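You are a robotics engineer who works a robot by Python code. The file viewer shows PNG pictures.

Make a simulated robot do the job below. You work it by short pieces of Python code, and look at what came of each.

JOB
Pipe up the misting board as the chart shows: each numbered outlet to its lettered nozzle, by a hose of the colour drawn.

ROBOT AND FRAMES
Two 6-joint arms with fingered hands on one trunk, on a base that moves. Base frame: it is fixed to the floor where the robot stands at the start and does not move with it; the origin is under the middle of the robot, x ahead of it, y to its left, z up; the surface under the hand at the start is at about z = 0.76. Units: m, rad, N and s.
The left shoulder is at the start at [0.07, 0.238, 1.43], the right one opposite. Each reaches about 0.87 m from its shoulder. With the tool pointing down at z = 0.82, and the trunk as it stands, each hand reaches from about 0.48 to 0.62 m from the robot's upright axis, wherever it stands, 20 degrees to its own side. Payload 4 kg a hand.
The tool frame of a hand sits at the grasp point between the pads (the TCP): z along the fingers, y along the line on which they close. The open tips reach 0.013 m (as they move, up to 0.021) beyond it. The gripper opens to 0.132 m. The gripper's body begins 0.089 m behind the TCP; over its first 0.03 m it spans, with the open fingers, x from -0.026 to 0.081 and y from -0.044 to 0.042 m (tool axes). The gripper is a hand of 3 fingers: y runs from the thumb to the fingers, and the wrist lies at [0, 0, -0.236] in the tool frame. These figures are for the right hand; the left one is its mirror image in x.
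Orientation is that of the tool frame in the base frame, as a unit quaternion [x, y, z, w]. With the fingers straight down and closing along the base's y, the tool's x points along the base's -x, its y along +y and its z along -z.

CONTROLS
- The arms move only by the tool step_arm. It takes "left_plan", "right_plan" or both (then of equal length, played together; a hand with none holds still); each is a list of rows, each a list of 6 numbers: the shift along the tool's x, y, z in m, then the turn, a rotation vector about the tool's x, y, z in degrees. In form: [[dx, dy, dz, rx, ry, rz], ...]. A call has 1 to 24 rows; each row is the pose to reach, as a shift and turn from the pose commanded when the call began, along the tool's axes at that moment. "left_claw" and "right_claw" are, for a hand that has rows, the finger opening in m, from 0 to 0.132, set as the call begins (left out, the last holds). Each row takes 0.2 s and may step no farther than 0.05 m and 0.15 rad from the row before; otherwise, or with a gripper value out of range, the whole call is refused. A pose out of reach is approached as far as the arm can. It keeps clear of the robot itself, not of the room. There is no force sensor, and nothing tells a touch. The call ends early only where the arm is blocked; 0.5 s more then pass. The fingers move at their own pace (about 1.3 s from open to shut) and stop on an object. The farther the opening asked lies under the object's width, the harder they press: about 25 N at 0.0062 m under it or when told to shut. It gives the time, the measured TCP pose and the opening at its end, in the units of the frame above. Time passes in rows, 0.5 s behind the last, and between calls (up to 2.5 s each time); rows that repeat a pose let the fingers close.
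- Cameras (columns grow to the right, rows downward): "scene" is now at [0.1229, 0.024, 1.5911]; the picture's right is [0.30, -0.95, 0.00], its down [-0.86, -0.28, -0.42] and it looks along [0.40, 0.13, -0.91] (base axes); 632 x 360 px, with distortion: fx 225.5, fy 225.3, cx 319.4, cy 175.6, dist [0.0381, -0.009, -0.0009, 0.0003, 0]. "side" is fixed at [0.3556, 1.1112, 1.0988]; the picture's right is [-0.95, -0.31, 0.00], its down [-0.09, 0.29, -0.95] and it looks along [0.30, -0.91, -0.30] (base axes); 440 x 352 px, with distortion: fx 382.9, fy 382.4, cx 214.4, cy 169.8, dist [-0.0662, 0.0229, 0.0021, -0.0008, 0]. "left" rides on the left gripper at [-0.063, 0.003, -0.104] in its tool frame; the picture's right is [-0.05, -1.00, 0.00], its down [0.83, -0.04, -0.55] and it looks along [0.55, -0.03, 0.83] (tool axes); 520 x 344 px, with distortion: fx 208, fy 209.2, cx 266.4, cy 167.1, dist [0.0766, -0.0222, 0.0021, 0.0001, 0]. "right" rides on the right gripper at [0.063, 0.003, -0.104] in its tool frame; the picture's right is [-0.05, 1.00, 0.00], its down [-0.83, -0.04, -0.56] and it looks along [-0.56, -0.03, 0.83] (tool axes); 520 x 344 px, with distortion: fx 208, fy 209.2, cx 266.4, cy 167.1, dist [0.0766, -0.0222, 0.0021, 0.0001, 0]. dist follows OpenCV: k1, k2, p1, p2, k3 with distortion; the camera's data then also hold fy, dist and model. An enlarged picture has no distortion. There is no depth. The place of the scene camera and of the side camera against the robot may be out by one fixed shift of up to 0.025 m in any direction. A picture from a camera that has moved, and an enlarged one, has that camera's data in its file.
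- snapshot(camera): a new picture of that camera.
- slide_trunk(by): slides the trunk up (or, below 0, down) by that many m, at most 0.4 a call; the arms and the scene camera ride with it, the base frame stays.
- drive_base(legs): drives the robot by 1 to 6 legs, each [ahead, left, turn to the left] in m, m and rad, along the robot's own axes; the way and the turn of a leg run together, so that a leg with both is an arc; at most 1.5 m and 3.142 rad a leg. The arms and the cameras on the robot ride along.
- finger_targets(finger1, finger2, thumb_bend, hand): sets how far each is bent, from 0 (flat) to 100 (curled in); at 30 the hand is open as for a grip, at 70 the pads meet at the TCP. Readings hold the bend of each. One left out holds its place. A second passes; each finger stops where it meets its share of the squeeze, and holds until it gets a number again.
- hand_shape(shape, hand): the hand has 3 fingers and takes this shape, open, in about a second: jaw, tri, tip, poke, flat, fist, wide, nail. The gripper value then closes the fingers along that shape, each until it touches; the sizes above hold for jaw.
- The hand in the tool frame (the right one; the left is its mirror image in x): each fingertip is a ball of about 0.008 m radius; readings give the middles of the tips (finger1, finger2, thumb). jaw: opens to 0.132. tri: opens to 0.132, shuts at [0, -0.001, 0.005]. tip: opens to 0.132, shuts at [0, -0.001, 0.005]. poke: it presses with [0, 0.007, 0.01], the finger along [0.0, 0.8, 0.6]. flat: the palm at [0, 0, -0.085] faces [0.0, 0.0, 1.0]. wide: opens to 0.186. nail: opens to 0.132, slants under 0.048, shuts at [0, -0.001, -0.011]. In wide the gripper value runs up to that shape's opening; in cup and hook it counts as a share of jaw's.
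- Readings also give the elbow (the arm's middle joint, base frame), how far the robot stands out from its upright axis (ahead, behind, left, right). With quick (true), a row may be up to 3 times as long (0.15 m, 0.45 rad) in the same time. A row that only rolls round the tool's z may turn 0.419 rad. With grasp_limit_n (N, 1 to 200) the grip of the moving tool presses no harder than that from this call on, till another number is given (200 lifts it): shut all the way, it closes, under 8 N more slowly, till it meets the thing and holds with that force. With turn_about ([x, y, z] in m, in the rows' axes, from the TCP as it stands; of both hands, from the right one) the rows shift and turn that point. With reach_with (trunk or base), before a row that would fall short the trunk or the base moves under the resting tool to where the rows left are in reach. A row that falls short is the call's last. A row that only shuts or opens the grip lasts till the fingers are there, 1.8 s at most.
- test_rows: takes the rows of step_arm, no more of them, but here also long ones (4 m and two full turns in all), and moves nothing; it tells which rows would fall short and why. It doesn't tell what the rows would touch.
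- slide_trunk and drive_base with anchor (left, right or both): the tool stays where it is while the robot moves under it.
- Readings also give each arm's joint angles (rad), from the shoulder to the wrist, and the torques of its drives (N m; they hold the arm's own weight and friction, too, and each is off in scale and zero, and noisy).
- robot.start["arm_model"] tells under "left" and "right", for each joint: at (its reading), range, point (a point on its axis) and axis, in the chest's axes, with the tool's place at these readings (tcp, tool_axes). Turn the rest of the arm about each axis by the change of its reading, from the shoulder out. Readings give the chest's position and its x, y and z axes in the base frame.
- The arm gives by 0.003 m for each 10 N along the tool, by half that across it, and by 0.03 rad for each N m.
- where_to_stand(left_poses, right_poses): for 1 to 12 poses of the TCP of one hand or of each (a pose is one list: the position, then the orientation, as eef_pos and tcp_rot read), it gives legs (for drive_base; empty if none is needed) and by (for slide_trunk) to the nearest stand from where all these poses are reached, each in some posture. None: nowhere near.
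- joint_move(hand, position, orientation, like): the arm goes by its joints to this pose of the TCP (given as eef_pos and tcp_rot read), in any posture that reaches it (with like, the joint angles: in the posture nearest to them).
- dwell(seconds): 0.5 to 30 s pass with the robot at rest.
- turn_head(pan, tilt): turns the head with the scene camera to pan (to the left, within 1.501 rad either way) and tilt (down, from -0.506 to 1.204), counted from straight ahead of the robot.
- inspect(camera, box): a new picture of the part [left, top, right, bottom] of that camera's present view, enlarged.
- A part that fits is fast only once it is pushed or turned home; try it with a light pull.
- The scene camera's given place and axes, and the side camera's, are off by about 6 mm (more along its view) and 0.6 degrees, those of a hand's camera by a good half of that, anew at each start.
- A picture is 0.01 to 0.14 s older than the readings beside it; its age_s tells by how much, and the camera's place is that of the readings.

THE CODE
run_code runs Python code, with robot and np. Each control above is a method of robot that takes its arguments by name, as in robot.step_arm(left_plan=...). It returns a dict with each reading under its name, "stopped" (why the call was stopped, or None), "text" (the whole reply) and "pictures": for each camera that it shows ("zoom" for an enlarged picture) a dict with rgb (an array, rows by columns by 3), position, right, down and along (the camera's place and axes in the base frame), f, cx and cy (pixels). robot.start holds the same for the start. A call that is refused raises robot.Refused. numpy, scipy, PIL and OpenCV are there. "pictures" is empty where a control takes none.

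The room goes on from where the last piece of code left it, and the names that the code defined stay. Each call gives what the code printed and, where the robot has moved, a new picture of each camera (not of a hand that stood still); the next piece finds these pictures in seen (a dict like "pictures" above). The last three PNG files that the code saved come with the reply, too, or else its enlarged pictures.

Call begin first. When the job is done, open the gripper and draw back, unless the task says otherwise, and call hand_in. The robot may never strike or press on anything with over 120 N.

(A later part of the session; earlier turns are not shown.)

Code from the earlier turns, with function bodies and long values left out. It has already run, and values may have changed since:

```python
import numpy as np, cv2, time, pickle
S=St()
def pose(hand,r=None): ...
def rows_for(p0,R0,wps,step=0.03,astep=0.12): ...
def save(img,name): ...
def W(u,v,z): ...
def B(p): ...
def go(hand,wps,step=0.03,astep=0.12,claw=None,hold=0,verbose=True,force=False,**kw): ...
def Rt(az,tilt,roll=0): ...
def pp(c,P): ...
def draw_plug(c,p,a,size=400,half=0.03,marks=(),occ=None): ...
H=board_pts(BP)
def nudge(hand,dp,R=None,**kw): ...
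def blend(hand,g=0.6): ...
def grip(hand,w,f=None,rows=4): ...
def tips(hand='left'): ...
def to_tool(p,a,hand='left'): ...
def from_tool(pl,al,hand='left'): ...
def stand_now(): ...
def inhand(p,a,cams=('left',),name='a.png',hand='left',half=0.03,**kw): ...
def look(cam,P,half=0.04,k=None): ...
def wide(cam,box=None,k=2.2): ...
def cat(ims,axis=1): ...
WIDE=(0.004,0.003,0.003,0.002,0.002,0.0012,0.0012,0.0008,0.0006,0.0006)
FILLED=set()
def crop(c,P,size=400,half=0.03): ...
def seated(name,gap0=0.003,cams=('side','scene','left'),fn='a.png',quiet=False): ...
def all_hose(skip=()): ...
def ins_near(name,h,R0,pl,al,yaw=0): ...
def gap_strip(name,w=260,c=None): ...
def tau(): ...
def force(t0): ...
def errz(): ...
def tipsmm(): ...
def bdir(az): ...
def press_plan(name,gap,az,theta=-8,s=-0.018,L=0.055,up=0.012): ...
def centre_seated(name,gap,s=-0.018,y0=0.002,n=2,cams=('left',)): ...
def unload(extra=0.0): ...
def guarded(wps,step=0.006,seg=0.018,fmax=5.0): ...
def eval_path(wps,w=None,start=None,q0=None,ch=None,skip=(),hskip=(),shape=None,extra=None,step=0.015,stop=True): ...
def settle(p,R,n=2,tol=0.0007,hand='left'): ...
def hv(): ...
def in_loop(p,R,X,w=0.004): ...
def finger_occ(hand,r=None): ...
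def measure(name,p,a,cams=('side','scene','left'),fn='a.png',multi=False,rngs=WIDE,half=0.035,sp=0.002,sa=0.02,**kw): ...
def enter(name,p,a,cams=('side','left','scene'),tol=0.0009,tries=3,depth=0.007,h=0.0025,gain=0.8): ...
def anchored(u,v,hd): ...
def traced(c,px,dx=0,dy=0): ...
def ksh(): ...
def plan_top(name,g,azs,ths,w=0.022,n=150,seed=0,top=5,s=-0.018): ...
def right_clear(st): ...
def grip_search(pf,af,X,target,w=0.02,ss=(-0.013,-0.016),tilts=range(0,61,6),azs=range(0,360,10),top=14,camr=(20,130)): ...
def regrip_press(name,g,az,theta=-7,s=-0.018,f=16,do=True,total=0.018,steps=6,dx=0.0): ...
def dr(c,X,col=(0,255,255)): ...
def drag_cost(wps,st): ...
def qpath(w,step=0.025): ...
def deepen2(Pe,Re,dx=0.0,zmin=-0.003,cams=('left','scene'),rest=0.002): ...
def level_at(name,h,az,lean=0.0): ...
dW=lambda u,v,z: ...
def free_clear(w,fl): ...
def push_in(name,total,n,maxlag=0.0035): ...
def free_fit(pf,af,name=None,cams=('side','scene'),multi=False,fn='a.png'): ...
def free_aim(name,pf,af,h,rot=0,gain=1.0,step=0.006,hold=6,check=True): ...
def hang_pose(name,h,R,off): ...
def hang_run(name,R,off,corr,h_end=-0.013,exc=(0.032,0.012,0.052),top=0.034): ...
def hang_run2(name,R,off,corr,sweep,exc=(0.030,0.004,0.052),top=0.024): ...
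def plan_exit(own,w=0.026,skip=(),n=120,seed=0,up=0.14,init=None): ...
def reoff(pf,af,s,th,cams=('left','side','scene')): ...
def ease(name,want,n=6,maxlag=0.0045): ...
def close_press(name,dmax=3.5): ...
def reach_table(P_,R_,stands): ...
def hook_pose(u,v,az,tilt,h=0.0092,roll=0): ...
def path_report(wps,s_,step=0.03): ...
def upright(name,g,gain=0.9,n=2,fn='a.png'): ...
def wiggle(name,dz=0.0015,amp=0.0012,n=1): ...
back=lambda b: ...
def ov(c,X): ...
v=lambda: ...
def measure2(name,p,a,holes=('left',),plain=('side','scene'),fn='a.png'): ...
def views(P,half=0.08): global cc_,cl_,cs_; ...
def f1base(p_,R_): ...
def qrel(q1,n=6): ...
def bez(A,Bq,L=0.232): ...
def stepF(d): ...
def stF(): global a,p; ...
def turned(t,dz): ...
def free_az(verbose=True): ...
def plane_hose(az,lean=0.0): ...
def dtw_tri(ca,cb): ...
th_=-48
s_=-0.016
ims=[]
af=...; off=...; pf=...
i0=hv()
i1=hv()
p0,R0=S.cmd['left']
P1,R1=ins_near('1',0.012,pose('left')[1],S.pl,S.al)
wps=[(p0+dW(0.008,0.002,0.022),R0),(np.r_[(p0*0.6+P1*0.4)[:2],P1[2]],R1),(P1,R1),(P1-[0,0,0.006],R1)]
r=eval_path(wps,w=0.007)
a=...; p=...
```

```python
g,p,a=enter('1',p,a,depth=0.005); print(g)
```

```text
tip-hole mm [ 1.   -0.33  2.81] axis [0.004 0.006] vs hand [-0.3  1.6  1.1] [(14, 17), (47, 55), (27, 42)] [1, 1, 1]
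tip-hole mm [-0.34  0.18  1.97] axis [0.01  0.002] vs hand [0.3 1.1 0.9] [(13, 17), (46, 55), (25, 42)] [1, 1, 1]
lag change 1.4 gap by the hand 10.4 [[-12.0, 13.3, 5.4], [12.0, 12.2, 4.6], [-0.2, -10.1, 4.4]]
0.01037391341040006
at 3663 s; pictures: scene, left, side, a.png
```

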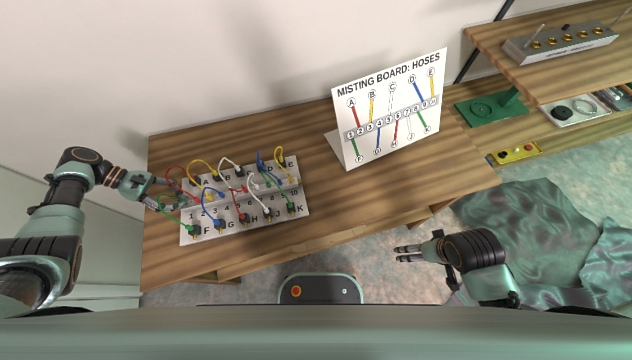

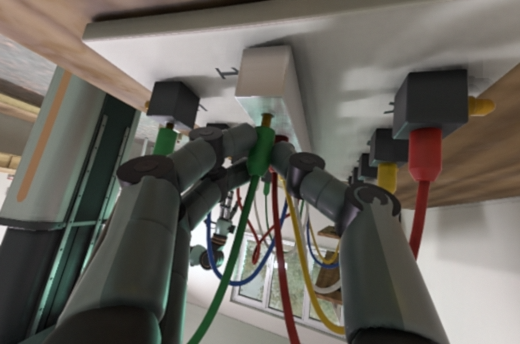

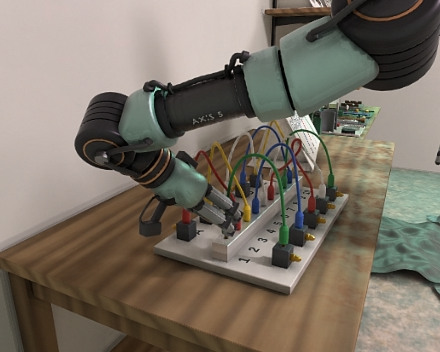

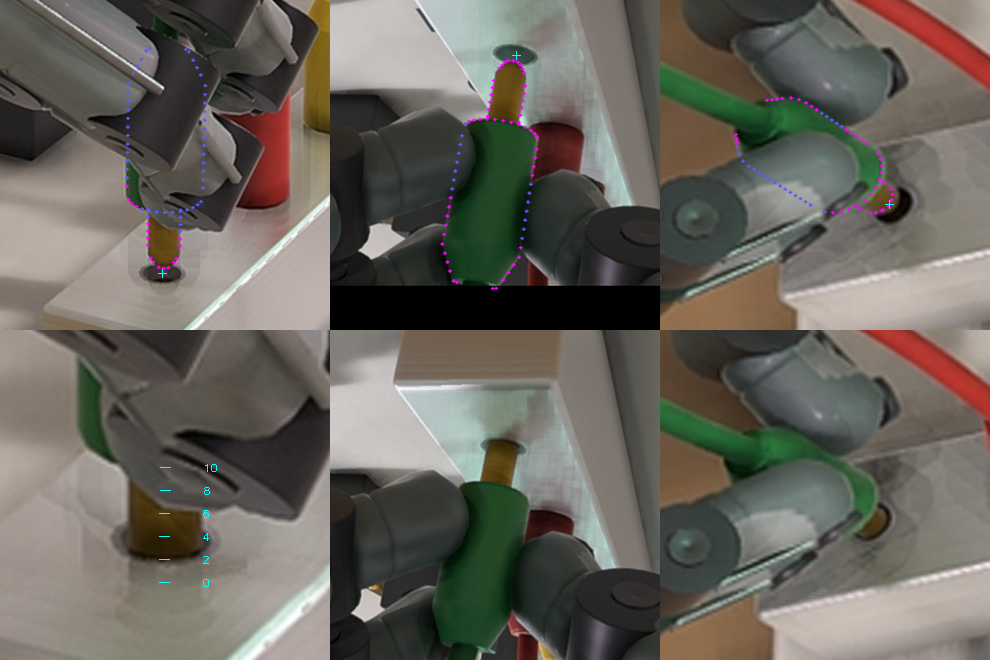

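```python
ims=[]; P=H['1']+[0,0,0.01]
for k in range(3):
    wiggle('1',0.0012,0.0009); ims.append(crop(look('left',P,0.03),P,330,0.025))
    if errz()>0.003: break
g,p,a=seated('1',0.0065,cams=('side','left','scene'),fn=None)
save(cat(ims+[draw_plug(c_,p,a,330,occ=finger_occ('left')) for c_ in S.fc[1:2]]),'a.png')
```

```text
moved 1.2 lag [-0.   1.1  0.7] [[-12.0, 13.3, 5.4], [12.0, 12.2, 4.6], [-0.2, -10.1, 4.4]]
moved 1.0 lag [0.4 0.9 0.9] [[-12.0, 13.3, 5.4], [12.0, 12.2, 4.6], [0.6, -9.9, 4.3]]
moved 2.4 lag [-0.4 -0.2 -0.3] [[-12.0, 13.3, 5.4], [12.0, 12.2, 4.6], [0.6, -9.9, 4.3]]
1 gap mm 6.01 axis [ 0.052  0.016 -0.999] xy [-0.9 -0.7] [(23, 33), (21, 30)]
at 3670 s; pictures: scene, left, side, a.png
```

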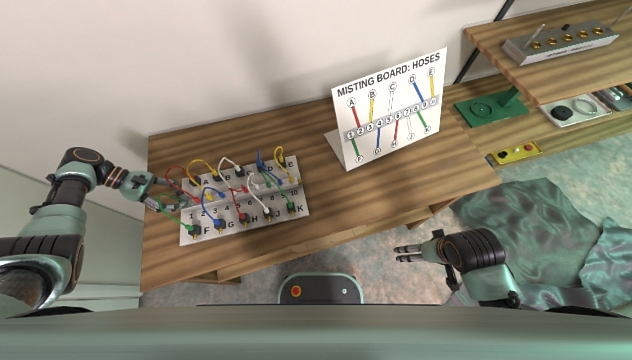

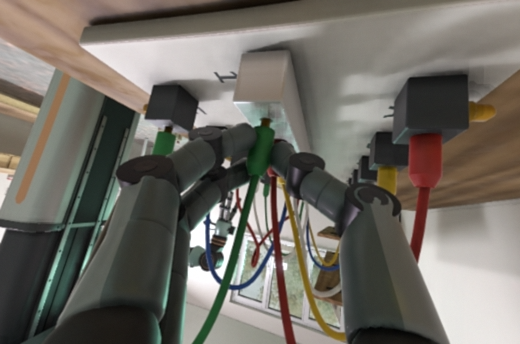

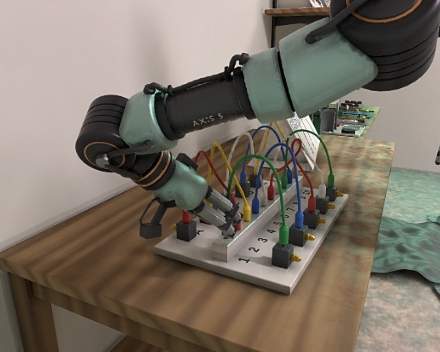

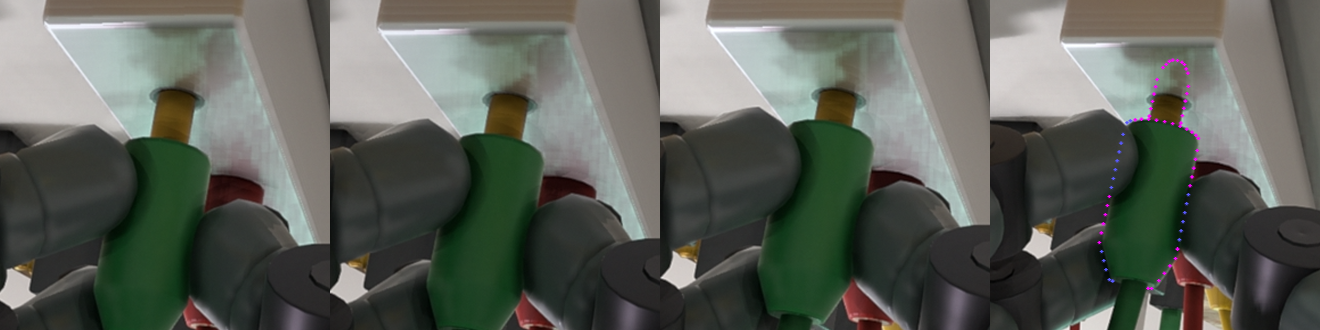

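```python
unload(); grip('left',0.024,rows=5); blend('left',0.5); FILLED.add('1')
p0,R0=S.cmd['left']; z_=R0[:,2]
wps=[(p0-z_*0.02+[0,0,0.001],R0),(p0-z_*0.04+bdir(66)*0.02,R0)]
r=eval_path(wps,w=0.024,skip=('1',)); print(r['c'],r['hc'],r['qc'],np.round(r['q'],2))
print('lag',guarded(wps,step=0.008,seg=0.02))
P=W(-0.05,0.185,0.875)
cs_=look('side',P,0.085); cl_=wide('left',k=1.05); cc_=look('scene',P+dW(0,0.01,0),0.085)
save(cat([cs_['rgb'],cl_['rgb'],cc_['rgb']]),'a.png'); save(cat([gap_strip('1',250),gap_strip('F',250)]),'b.png')
```

```text
grip 0.0239 [63.0, 63.0, 63.0] [[-12.0, 19.6, 5.1], [11.5, 20.3, 5.2], [0.1, -20.5, 3.3]]
0.012453807852067705 0.03089299234567956 0 [ 0.59  0.72  0.    0.42  1.12 -1.85  2.4 ]
lag 0.0026952419366695853
at 3675 s; pictures: scene, left, side, a.png, b.png
```

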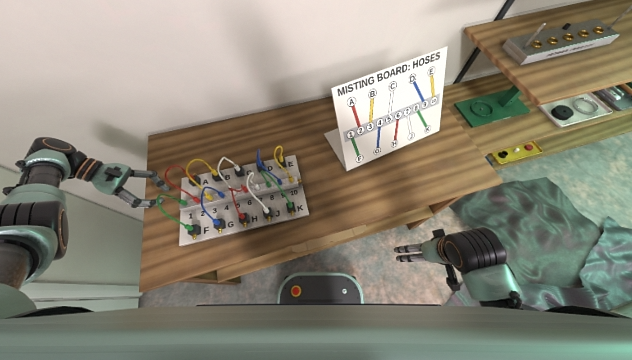

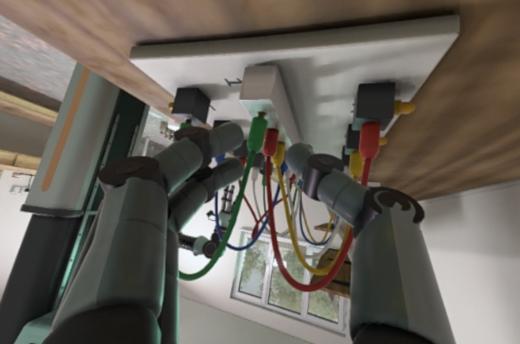

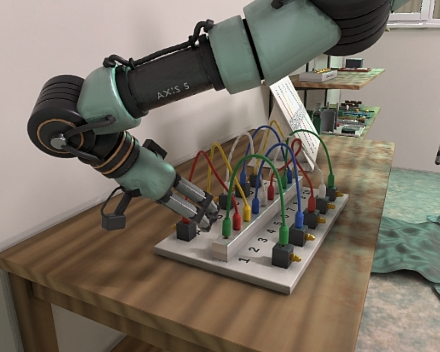

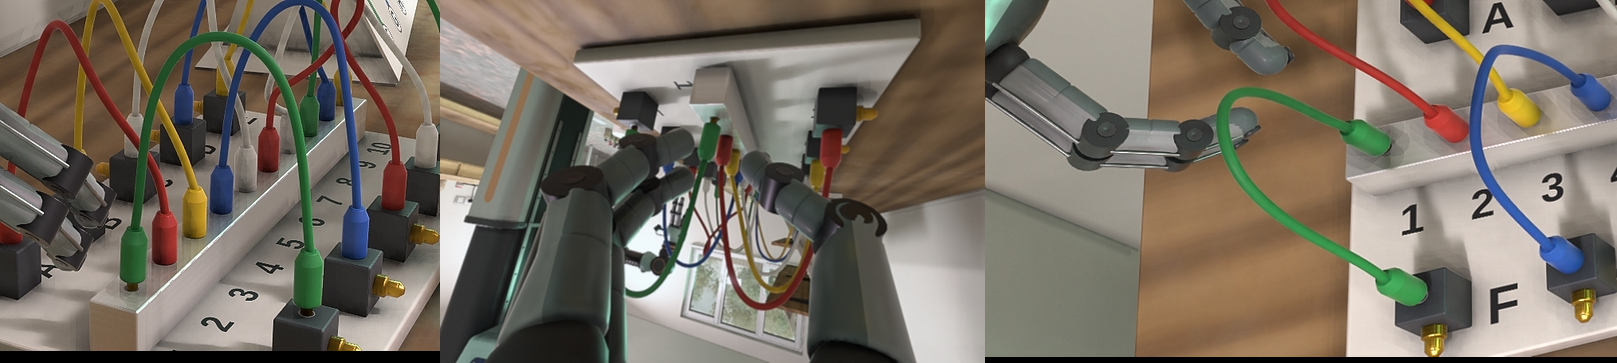

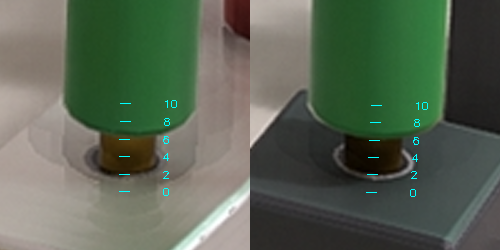

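```python
c1=traced(cs_,[(309,252),(308,190),(302,125),(282,72),(250,45),(215,36),(180,50),(153,95),(141,160),(135,230)])
cc1=dict(cc_); 
q_=pp(cc1,np.array([H['F']+[0,0,0.034],H['1']+[0,0,0.034]])); print(q_)
sh=np.array([1385-985,275])-q_[0],np.array([1349-985,127])-q_[1]; print(sh); shm=np.mean(sh,0)
c2=traced(cc1,np.array([(1385,275),(1330,248),(1275,212),(1235,170),(1222,125),(1232,97),(1260,92),(1305,105),(1349,127)])-shm,dx=985)
X=dtw_tri(c1,c2); print(np.round(B(X[::6]),3),np.linalg.norm(np.diff(X,axis=0),axis=1).sum())
save(cat([ov(cs_,X),ov(cl_,X),ov(cc1,X)]),'a.png'); HOSES['cur']=X
out=plan_top('1',0.006,[30,45,60,75,90],[-10,-14],s=-0.0185,top=10)
```

```text
[[393.4727 275.5959]
 [359.2116 121.5191]]
(array([ 6.5273, -0.5959]), array([4.7884, 5.4809]))
[[-0.094  0.176  0.842]
 [-0.093  0.178  0.873]
 [-0.089  0.18   0.904]
 [-0.078  0.185  0.933]
 [-0.05   0.189  0.946]
 [-0.026  0.193  0.929]
 [-0.015  0.193  0.9  ]
 [-0.01   0.192  0.868]] 0.2470002728167335
0 az 75 th -14 hoses 2.6 (end 0.7) clear 11.0 via [-0.005  0.021  0.042] [0.007 0.03  0.135] loop 1
at 3675 s; pictures: a.png
```

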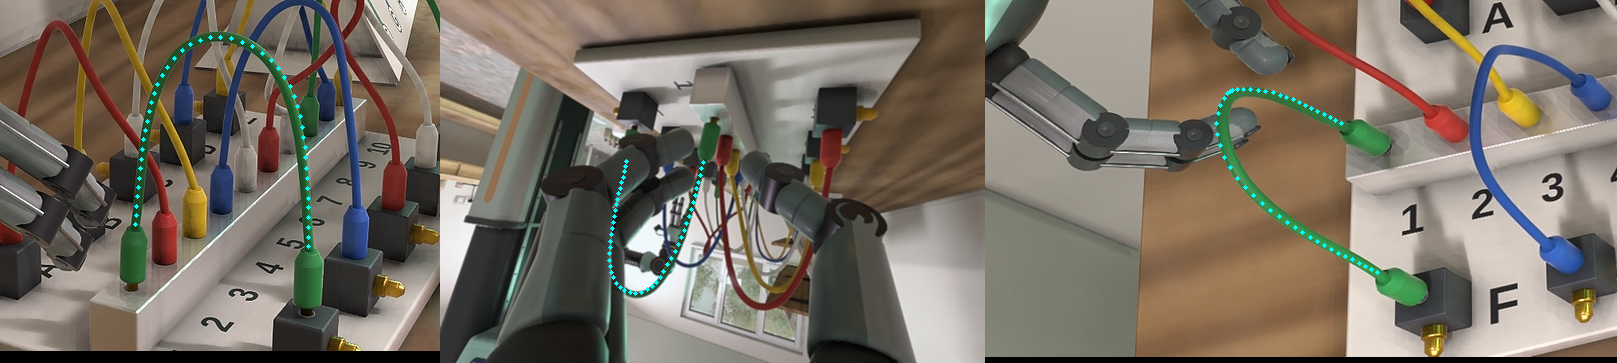

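```python
oth=np.vstack([HOSES[k] for k in HOSES if k!='cur'])
for th in (-10,-13,-16,-20):
    row=[]
    for az in (0,15,30,45,60,70,80,90,105,120):
        pg,Rg,_=press_plan('1',0.006,az,theta=th,s=-0.0185); p0_=press_plan('1',-0.004,az,theta=th,s=-0.0185)[0]; r_=[]
        for w in(0.022,):
            sp=hand_spheres(w); r_.append('%d:%.0f/%.0f/%.0f L%d'%(az,min(hose_clear(q,Rg,X[:-3],sp=sp) for q in(pg,p0_))*1000,min(hose_clear(q,Rg,oth,sp=sp) for q in(pg,p0_))*1000,clearance(pg-[0,0,0.006],Rg,sp=sp,skip=('1',))[0]*1000,sum(in_loop(pg,Rg,X))))
        row+=r_
    print(th,' | '.join(row))
```

```text
-10 0:-3/-18/-2 L0 | 15:-1/-22/2 L0 | 30:2/-26/6 L0 | 45:1/-21/6 L0 | 60:-3/-14/6 L1 | 70:-5/-9/6 L1 | 80:-8/-5/6 L1 | 90:-11/-0/7 L1 | 105:-16/6/9 L1 | 120:-22/10/6 L0
-13 0:3/-22/-2 L0 | 15:4/-27/2 L0 | 30:5/-26/5 L0 | 45:7/-18/5 L0 | 60:3/-9/5 L1 | 70:-0/-5/5 L1 | 80:-3/0/5 L1 | 90:-6/5/6 L1 | 105:-11/11/8 L1 | 120:-16/11/6 L1
-16 0:8/-24/-1 L0 | 15:9/-29/2 L0 | 30:9/-22/5 L0 | 45:10/-13/5 L0 | 60:8/-5/5 L1 | 70:5/1/5 L1 | 80:2/6/5 L1 | 90:-1/10/6 L1 | 105:-5/15/7 L1 | 120:-10/11/6 L1
-20 0:15/-25/-1 L0 | 15:16/-25/2 L0 | 30:15/-15/4 L0 | 45:15/-6/4 L0 | 60:14/2/4 L1 | 70:12/8/4 L1 | 80:9/13/4 L1 | 90:7/18/5 L1 | 105:2/16/7 L1 | 120:-2/11/6 L1
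at 3675 s; pictures: none, as the robot has not moved
```

```python
pg,Rg,ap=press_plan('1',0.006,80,theta=-15,s=-0.0185,L=0.06,up=0.004)
hp=all_hose(); wps=ap[1:]+[(pg,Rg),(pg-[0,0,0.018],Rg)]
for s_ in [stand_now(),(-0.505,-0.15,-16,1.339),(-0.505,-0.19,-11,1.32),(-0.505,-0.19,-16,1.32),(-0.505,-0.15,-11,1.32),(-0.53,-0.15,-16,1.32)]: print(path_report(wps,tuple(np.round(s_,3)),step=0.05))
print(robot.start['arm_model']['left']['range'])
for w_ in rows_for(*ap[1],ap[2:]+[(pg,Rg)],0.01,0.1): print(np.round(B(w_[0]),3),round(hose_clear(*w_,X[:-3],sp=hand_spheres(0.022))*1000,1),round(hose_clear(*w_,oth,sp=hand_spheres(0.022))*1000,1))
```

```text
(np.float64(8.48), (np.float64(-0.506), np.float64(-0.108), np.float64(-16.414), np.float64(1.336)), array([-0.07,  0.75,  0.  ,  1.4 ,  1.07, -1.49,  3.  ]), array([-0.04,  0.92,  0.  ,  1.45,  1.22, -1.43,  3.  ]), np.float64(0.168), np.float64(0.081))
(np.float64(4.72), (np.float64(-0.505), np.float64(-0.15), np.float64(-16.0), np.float64(1.339)), array([-0.1 ,  0.83,  0.  ,  1.33,  1.13, -1.43,  2.94]), array([-0.08,  0.97,  0.  ,  1.43,  1.27, -1.39,  3.  ]), np.float64(0.17), np.float64(0.08))
(np.float64(1.09), (np.float64(-0.505), np.float64(-0.19), np.float64(-11.0), np.float64(1.32)), array([ 0.04,  0.79,  0.  ,  1.22,  1.05, -1.55,  2.82]), array([ 0.12,  0.89,  0.  ,  1.41,  1.13, -1.52,  2.98]), np.float64(0.171), np.float64(0.073))
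(np.float64(2.6), (np.float64(-0.505), np.float64(-0.19), np.float64(-16.0), np.float64(1.32)), array([-0.17,  0.96,  0.  ,  1.26,  1.26, -1.38,  2.86]), array([-0.11,  1.07,  0.  ,  1.43,  1.38, -1.35,  3.  ]), np.float64(0.171), np.float64(0.081))
(np.float64(3.65), (np.float64(-0.505), np.float64(-0.15), np.float64(-11.0), np.float64(1.32)), array([ 0.06,  0.71,  0.  ,  1.33,  0.98, -1.6 ,  2.93]), array([ 0.1 ,  0.84,  0.  ,  1.45,  1.09, -1.56,  3.  ]), np.float64(0.17), np.float64(0.072))
(np.float64(4.21), (np.float64(-0.53), np.float64(-0.15), np.float64(-16.0), np.float64(1.32)), array([ 0.01,  0.82,  0.  ,  1.27,  1.1 , -1.51,  2.93]), array([ 0.03,  0.94,  0.  ,  1.39,  1.22, -1.48,  3.  ]), np.float64(0.17), np.float64(0.077))
[[-1.15192, 2.96706], [-0.40143, 2.56563], [0.0, 0.0], [0.03491, 2.51327], [-2.86234, 2.86234], [-2.00713, 2.00713], [-3.00197, 3.00197]]
[0.007 0.242 0.843] 34.5 52.5
[0.005 0.233 0.842] 27.2 45.3
[0.003 0.224 0.841] 21.0 38.6
[0.001 0.215 0.84 ] 16.0 30.2
[-0.001  0.206  0.839] 13.4 21.5
[-0.002  0.199  0.837] 10.4 14.0
[-0.004  0.192  0.835] 3.8 6.6
at 3675 s; pictures: none, as the robot has not moved
```

```python
res=[path_report(wps,(u,v,hd,z),step=0.2) for u in(-0.505,-0.53) for v in(-0.2,-0.24,-0.28) for hd in(-4,-10,-16) for z in(1.32,1.35)]
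res.sort(key=lambda t:t[0])
for r in res[:6]: print(r,round(right_clear(r[1]),3))
Ph,Rh=W(0.0,0.265,0.87),Rt(60,-18)
r=eval_path([(Ph,Rh)],w=0.024); print(r['c'],r['hc'],r['qc'],np.round(r['q'],2))
for s_ in [(-0.505,-0.16,-16,1.336),(-0.505,-0.24,-16,1.336),(-0.505,-0.24,-10,1.336)]: print(reach_table(Ph,Rh,[s_])[0])
```

```text
(0.0, (-0.505, -0.2, -4, 1.35), array([ 0.28,  0.55,  0.  ,  0.98,  0.77, -1.62,  2.65]), array([ 0.4 ,  0.64,  0.  ,  1.2 ,  0.81, -1.58,  2.8 ]), np.float64(0.171), np.float64(0.069)) 0.076
(0.0, (-0.505, -0.24, -4, 1.32), array([ 0.3 ,  0.64,  0.  ,  0.92,  0.85, -1.66,  2.59]), array([ 0.45,  0.71,  0.  ,  1.19,  0.88, -1.62,  2.77]), np.float64(0.171), np.float64(0.066)) 0.05
(0.0, (-0.505, -0.24, -4, 1.35), array([ 0.32,  0.6 ,  0.  ,  0.8 ,  0.8 , -1.6 ,  2.52]), array([ 0.49,  0.67,  0.  ,  1.09,  0.84, -1.56,  2.71]), np.float64(0.171), np.float64(0.069)) 0.076
(0.0, (-0.505, -0.24, -10, 1.35), array([ 0.12,  0.76,  0.  ,  0.9 ,  1.01, -1.52,  2.59]), array([ 0.28,  0.83,  0.  ,  1.17,  1.06, -1.48,  2.78]), np.float64(0.171), np.float64(0.073)) 0.09
(0.0, (-0.505, -0.28, -4, 1.32), array([ 0.35,  0.69,  0.  ,  0.69,  0.8 , -1.64,  2.44]), array([ 0.58,  0.73,  0.  ,  1.05,  0.89, -1.6 ,  2.66]), np.float64(0.171), np.float64(0.067)) 0.05
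(np.float64(0.0), (-0.505, -0.28, -4, 1.35), array([ 0.38,  0.64,  0.  ,  0.5 ,  0.73, -1.57,  2.35]), array([ 0.66,  0.69,  0.  ,  0.94,  0.85, -1.51,  2.6 ]), np.float64(0.171), np.float64(0.07)) 0.076
0.04376069349678236 0.034412080583496485 0 [-0.03  0.97  0.    1.39  1.27 -1.56  2.73]
(0.0, (-0.505, -0.16, -16, 1.336), array([-0.04,  1.03,  0.  ,  1.26,  1.33, -1.54,  2.59]), np.float64(0.248), np.float64(0.162), np.float64(0.102))
(0.0, (-0.505, -0.24, -16, 1.336), array([ 0.09,  1.04,  0.  ,  0.94,  1.3 , -1.58,  2.32]), np.float64(0.247), np.float64(0.15), np.float64(0.102))
(0.0, (-0.505, -0.24, -10, 1.336), array([ 0.36,  0.87,  0.  ,  0.87,  1.  , -1.69,  2.27]), np.float64(0.242), np.float64(0.14), np.float64(0.08))
at 3675 s; pictures: none, as the robot has not moved
```

```python
go('left',(Ph,Rh),step=0.015,astep=0.08,hold=1,claw=0.022)
anchored(-0.508,-0.235,-10)
pg,Rg,ap=press_plan('1',0.006,80,theta=-15,s=-0.0185,L=0.06,up=0.004)
r=eval_path(ap[1:]+[(pg,Rg),(pg-[0,0,0.006],Rg)],w=0.022,skip=('1',)); print(r['c'],r['hc'],r['qc'],np.round(r['q'],2))
print(path_report(ap[1:]+[(pg,Rg),(pg-[0,0,0.02],Rg)],tuple(np.round(stand_now(),3))))
if r['c']>0.002 and r['qc']<5:
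    go('left',ap[1],step=0.015,astep=0.08,hold=1,verbose=False); blend('left',0.8)
    print('lag',guarded(ap[2:],step=0.008,seg=0.025)); settle(*ap[2],n=1)
    nudge('left',pg-ap[2][0],step=0.005,hold=3,verbose=False)
    im=centre_seated('1',0.006,s=-0.0185)
    g,p,a=seated('1',0.006,cams=('side','left','scene'),fn=None)
    save(cat([im]+[draw_plug(c_,p,a,400,occ=finger_occ('left')) for c_ in S.fc]),'a.png')
```

```text
left B [-0.      0.2655  0.8697] err mm [-0.   0.5 -0.3] deg [-0.02  0.31  0.01] w 0.0221 q [-0.03  0.97  0.    1.39  1.27 -1.56  2.74]
None [-0.509 -0.235 -9.825  1.337] [0.0002 0.2657 0.869 ] [ 0.39  0.85  0.    0.86  0.98 -1.7   2.28]
0.0050338507356181466 0.0018763821870308645 0 [ 0.15  0.79  0.    1.18  1.03 -1.53  2.8 ]
(np.float64(0.08), (np.float64(-0.509), np.float64(-0.235), np.float64(-9.825), np.float64(1.337)), array([ 0.13,  0.76,  0.  ,  0.95,  1.01, -1.55,  2.62]), array([ 0.28,  0.83,  0.  ,  1.21,  1.06, -1.51,  2.81]), np.float64(0.169), np.float64(0.07))
lag 0.0015500554468766406
  off [1.  0.5 1.1] [(39, 49)]
  off [-0.5 -0.7  0.1] [(40, 49)]
  off [-0.6 -0.6 -0. ] [(39, 49)]
1 gap mm 6.5 axis [ 0.04  -0.02  -0.999] xy [-0.5 -0.5] [(38, 40), (46, 49), (31, 42)]
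at 3689 s; pictures: scene, right, left, side, a.png
```

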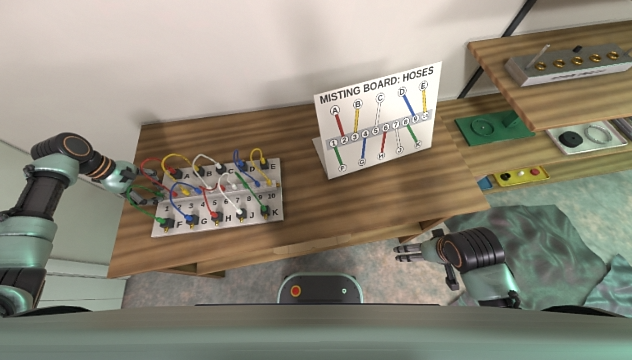

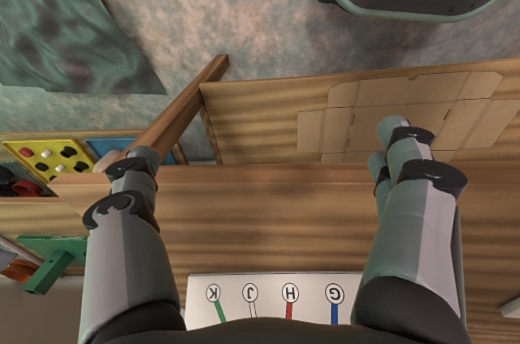

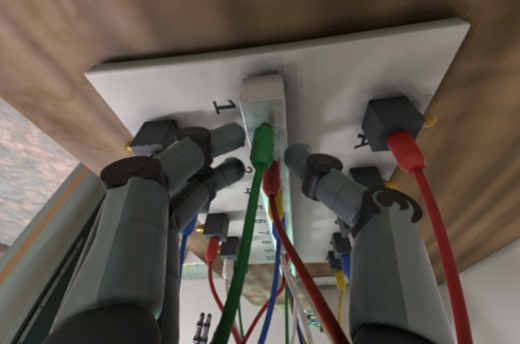

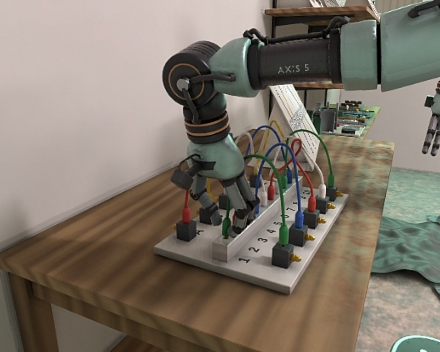

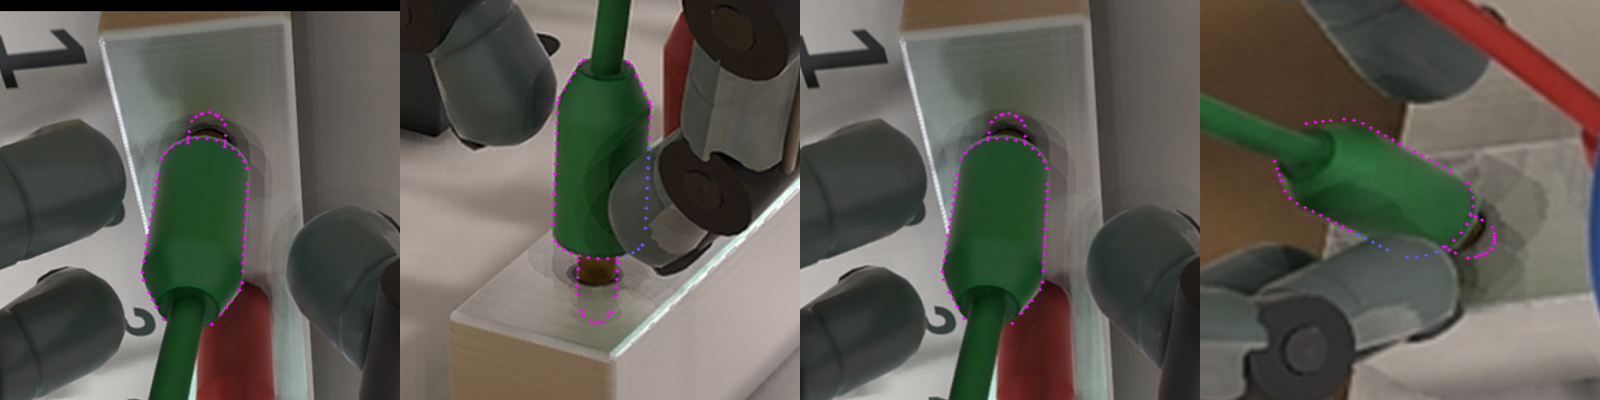

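```python
close_press('1'); print(tipsmm())
```

```text
grip 0.0036 [68.0, 73.0, 69.0] [[-12.0, 12.0, 5.9], [12.1, 2.6, 2.9], [-0.3, -10.1, 2.0]]
[[-12.0, 12.0, 5.9], [12.1, 2.6, 2.9], [-0.3, -10.1, 2.0]]
at 3691 s; pictures: scene, left, side, a.png
```

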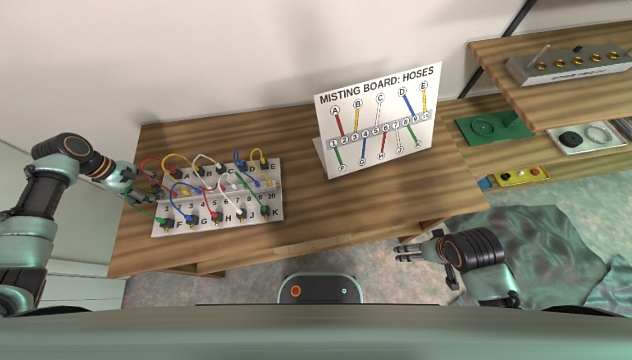

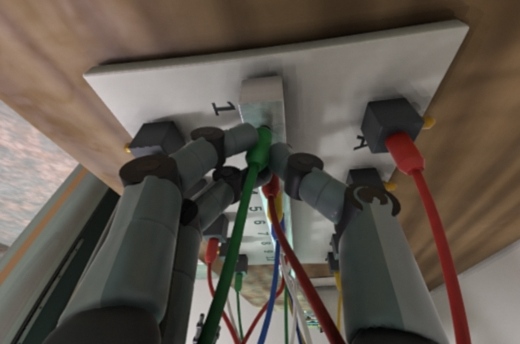

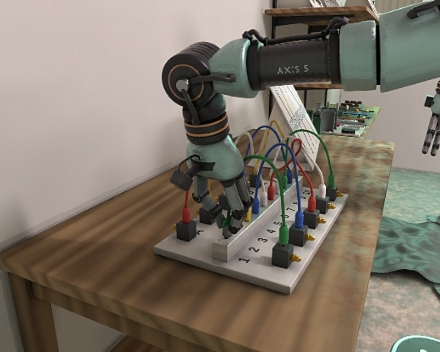

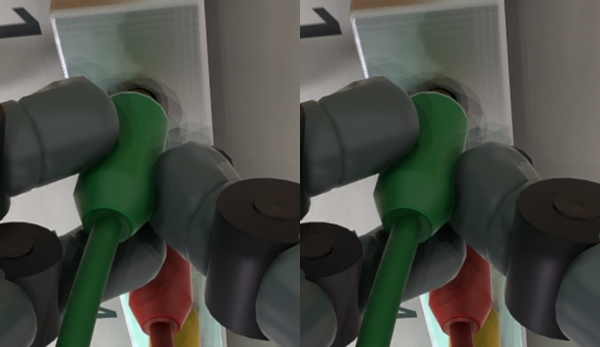

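```python
grip('left',0.018,rows=5)
nudge('left',pose('left')[1][:,0]*-0.0014+[0,0,-0.001],step=0.002,hold=3,verbose=False)
close_press('1'); print(tipsmm())
```

```text
grip 0.0177 [64.0, 64.0, 65.0] [[-11.6, 18.8, 6.2], [11.9, 17.3, 6.0], [-0.4, -17.5, 4.1]]
grip 0.003 [69.0, 70.0, 69.0] [[-11.9, 9.9, 6.0], [11.6, 6.7, 4.8], [0.3, -10.0, 3.8]]
  down 0.8 mm  F [ 1.1 -1.1 -6. ] [[-12.3, 10.1, 4.8], [11.6, 6.7, 4.8], [-0.2, -9.9, 2.7]]
  down 1.4 mm  F [ 1.4 -0.1 -9.4] [[-12.3, 10.1, 4.8], [11.4, 7.4, 4.1], [-0.2, -9.9, 2.7]]
  down 1.8 mm  F [ -0.   -0.6 -12.6] [[-12.3, 10.1, 4.8], [11.4, 7.4, 4.1], [-0.1, -9.4, 3.3]]
  down 3.6 mm  F [  0.5   0.4 -16.7] [[-12.3, 10.1, 4.8], [11.4, 7.4, 4.1], [-0.1, -9.4, 3.3]]
  down 5.0 mm  F [ -0.1   0.3 -20.1] [[-12.1, 10.9, 4.6], [12.1, 6.6, 4.2], [-0.1, -9.6, 1.7]]
lag 10.2 tips above top [13.6 20.1 19.4]
[[-12.1, 10.9, 4.6], [12.1, 6.6, 4.2], [-0.1, -9.6, 1.7]]
at 3702 s; pictures: scene, left, side, b.png, a.png
```

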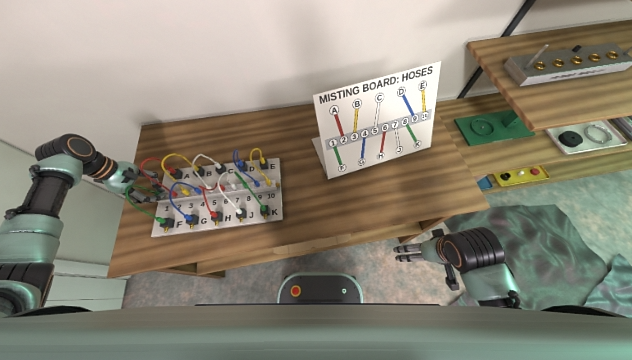

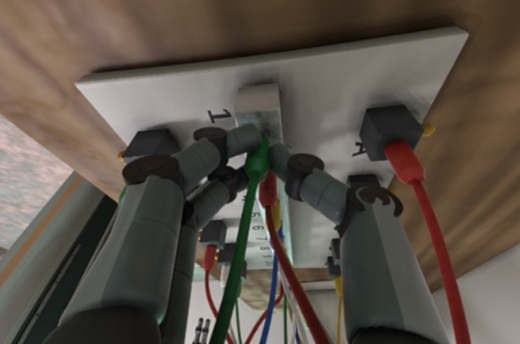

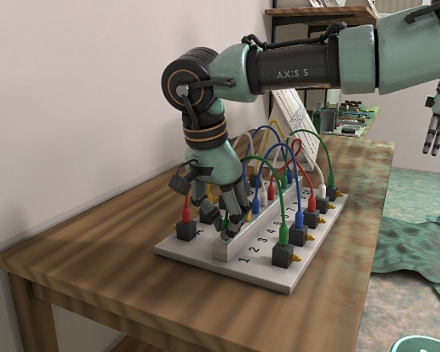

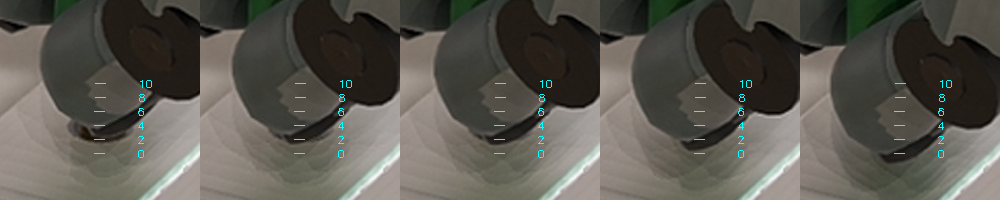

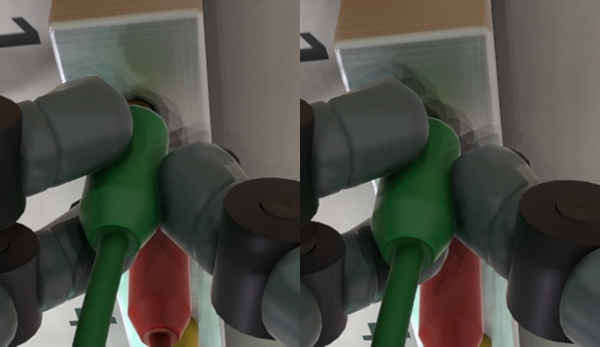

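```python
unload(); grip('left',0.022,rows=5); blend('left',0.5)
g,p,a=seated('1',0.003,cams=('side','left','scene'),fn=None)
save(cat([draw_plug(c_,p,a,400,occ=finger_occ('left')) for c_ in S.fc]+[gap_strip('1',400)]),'a.png')
```

```text
grip 0.0227 [64.0, 63.0, 63.0] [[-12.4, 18.8, 5.0], [12.5, 18.7, 5.3], [-0.8, -19.9, 3.6]]
1 gap mm 4.9 axis [ 0.012 -0.026 -1.   ] xy [-0.  -0.3] [(31, 31), (43, 49), (30, 43)]
at 3705 s; pictures: scene, left, side, a.png
```

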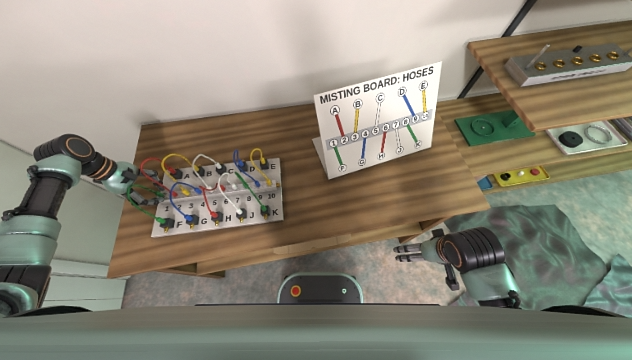

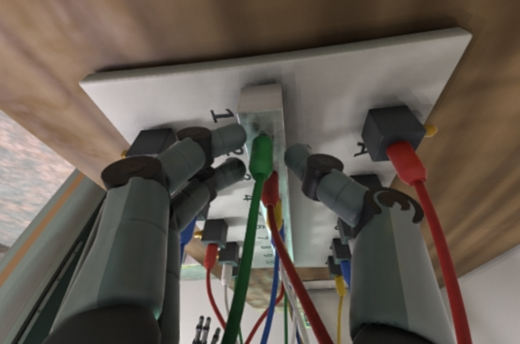

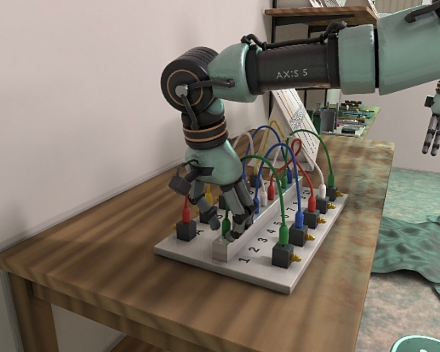

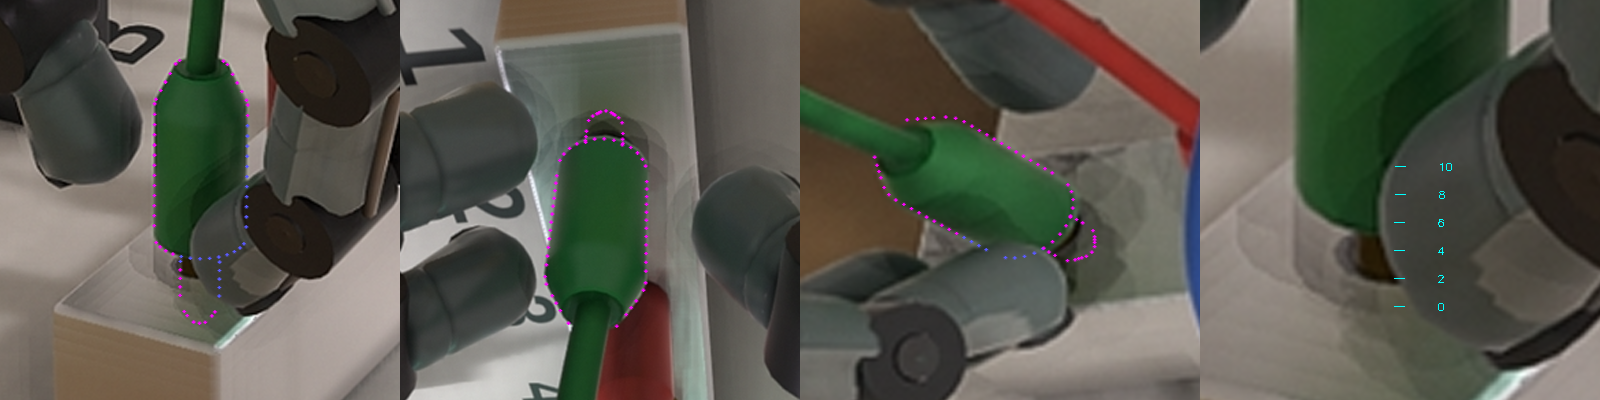

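```python
def centre2(name,g,s,x0=0.0,n=3):
    for i in range(n+1):
        g,p,a=seated(name,g,cams=('side','left','scene'),fn=None); pl,al=to_tool(p,a); off=pl+al*s-np.array([x0,0.002,0.0045]); print('  off',np.round(off*1000,1))
        if (np.linalg.norm(off[:2])<0.0007 and abs(off[2])<0.0012) or i==n: break
        nudge('left',pose('left')[1]@np.clip(off,-0.005,0.005),step=0.003,hold=2,verbose=False)
    return g
g=centre2('1',0.0049,-0.0175,x0=0.0008)
grip('left',0,f=16,rows=6); save(hv(),'a.png')
```

```text
1 gap mm 4.87 axis [ 0.011 -0.024 -1.   ] xy [-0.  -0.3] [(31, 31), (42, 49), (29, 43)]
  off [ 2.  -0.1 -4.5]
1 gap mm 5.26 axis [ 0.012 -0.027 -1.   ] xy [-0.1 -0.2] [(34, 35), (40, 49), (26, 41)]
  off [-0.  -0.6 -0.2]
grip 0.0047 [69.0, 71.0, 69.0] [[-12.2, 11.0, 4.4], [11.5, 7.0, 4.2], [0.0, -8.9, 3.0]]
at 3708 s; pictures: scene, left, side, a.png
```

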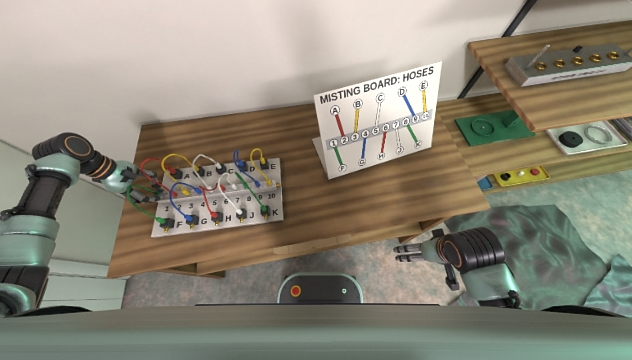

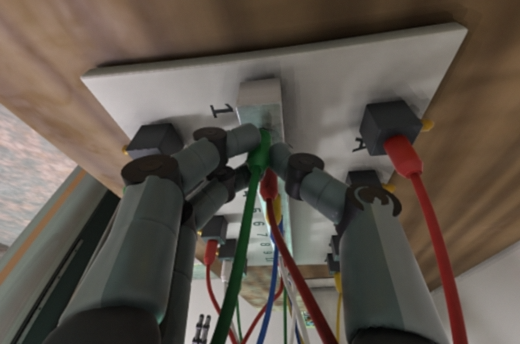

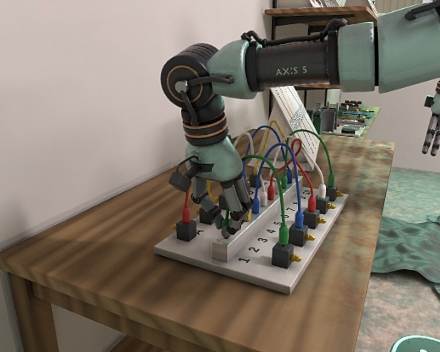

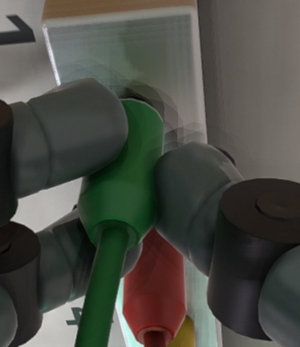

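```python
def press2(name,g,steps=8,dz=0.0025,amp=0.0012,fmax=30):
    t0=tau(); z0=pose('left')[0][2]; ims=[]
    for k in range(steps):
        p0,R0=S.cmd['left']
        if k<2: ps=[(p0-[0,0,dz*1.2],R0)]
        else: ps=[(p0+[amp*np.cos(t),amp*np.sin(t),-dz*min(1,(j+1)/4)],R0) for j,t in enumerate(np.arange(1,9)*np.pi/4)]+[(p0-[0,0,dz],R0)]
        go('left',ps,step=0.0025,hold=2,verbose=False); F=force(t0); d=(z0-pose('left')[0][2])*1000
        print('down %.1f F'%d,np.round(F,1),'tips above',np.round((tips('left')[:,2]-H[name][2])*1000,1),tipsmm())
        g,p_,a_=seated(name,g,cams=('side','scene','left'),fn=None); ims.append(draw_plug(S.fc[0],p_,a_,230,occ=finger_occ('left')))
        if -F[2]>fmax or g<0.0006 or min(tips('left')[:,2])-H[name][2]<0.0095: break
    save(cat(ims),'b.png'); save(hv(),'a.png'); return g
g=press2('1',0.005)
```

```text
down 0.3 F [-1.5 -0.5 -3.3] tips above [17.8 24.1 22.8] [[-12.2, 11.0, 4.4], [11.5, 7.0, 4.2], [0.0, -10.4, 2.4]]
1 gap mm 5.21 axis [ 0.041 -0.01  -0.999] xy [-0.5 -0.1] [(15, 20), (4, 13), (19, 28)]
down 0.8 F [ 0.9  0.1 -9.8] tips above [18.6 23.6 21.2] [[-11.4, 10.1, 3.3], [11.5, 7.0, 4.2], [0.2, -9.3, 3.6]]
1 gap mm 3.69 axis [ 0.048 -0.011 -0.999] xy [ 0.8 -0.2] [(4, 22), (2, 23), (14, 20)]
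down 1.5 F [ -0.    0.3 -13.9] tips above [17.8 22.9 20.6] [[-11.4, 10.1, 3.3], [11.5, 7.0, 4.2], [0.2, -9.3, 3.6]]
1 gap mm 4.69 axis [ 0.038 -0.022 -0.999] xy [-0.4  0.2] [(9, 20), (4, 14), (17, 23)]
down 3.0 F [ -0.8  -1.1 -14.9] tips above [16.4 21.4 19. ] [[-11.4, 10.1, 3.3], [11.5, 7.0, 4.2], [0.2, -9.3, 3.6]]
1 gap mm 3.26 axis [ 0.039 -0.015 -0.999] xy [ 0.2 -0.2] [(5, 20), (4, 17), (17, 23)]
down 7.5 F [ -2.2  -0.6 -11.2] tips above [10.  17.5 14.5] [[-11.4, 10.5, 5.2], [11.8, 5.8, 3.6], [0.2, -9.3, 3.6]]
1 gap mm -1.37 axis [ 0.034 -0.018 -0.999] xy [-0.  -0.1] [(8, 13), (9, 11), (9, 17)]
at 3717 s; pictures: scene, left, side, b.png, a.png
```

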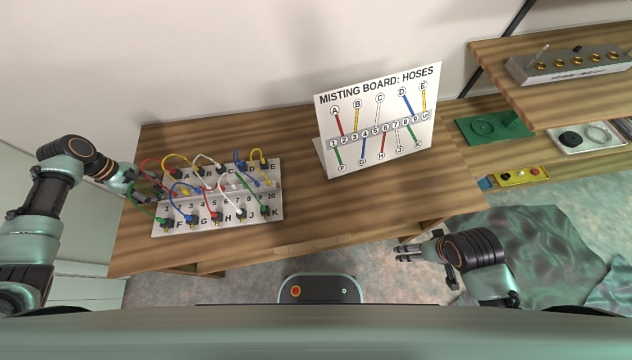

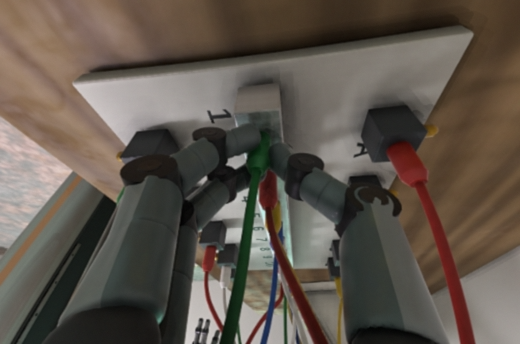

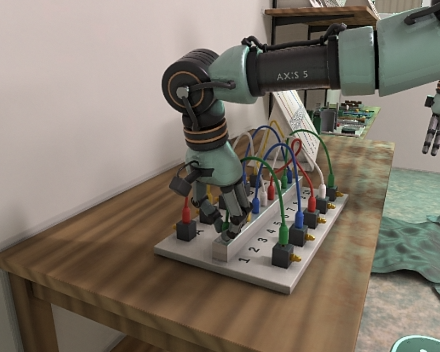

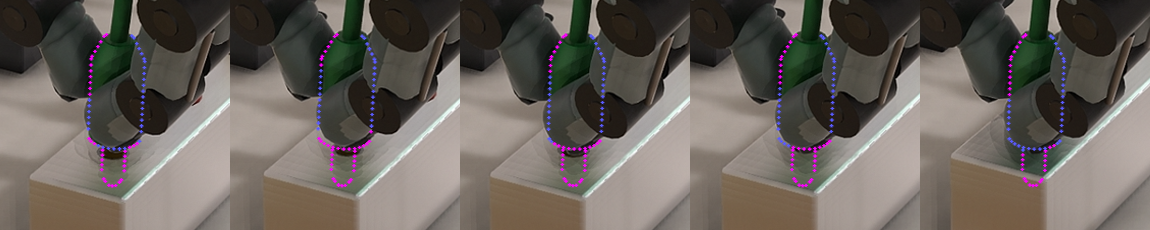

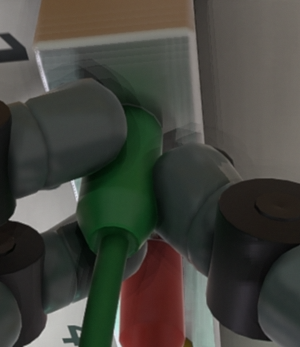

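```python
z0=pose('left')[0][2]; nudge('left',[0,0,-0.002],step=0.0012,hold=2,verbose=False); print('moved',(z0-pose('left')[0][2])*1000,errz())
unload(); grip('left',0.022,rows=5); blend('left',0.5)
p0,R0=S.cmd['left']; d=bdir(80)
wps=[(p0+d*0.004+[0,0,0.008],R0),(p0+d*0.025+[0,0,0.012],R0),(p0+d*0.07+[0,0,0.02],R0)]
r=eval_path(wps,w=0.022,skip=('1',)); print(r['c'],r['hc'],r['qc'])
print('lag',guarded(wps,step=0.008,seg=0.02))
save(cat([gap_strip(n,260) for n in('1','2','A','F')]),'a.png')
```

```text
moved 0.200000000000089 0.007085740165229337
grip 0.0217 [63.0, 63.0, 64.0] [[-11.2, 19.9, 5.3], [11.8, 18.7, 4.8], [0.2, -20.0, 4.9]]
0.007620717218425437 0.007601821035345123 0
lag 0.002819241161273752
at 3725 s; pictures: scene, left, side, a.png
```

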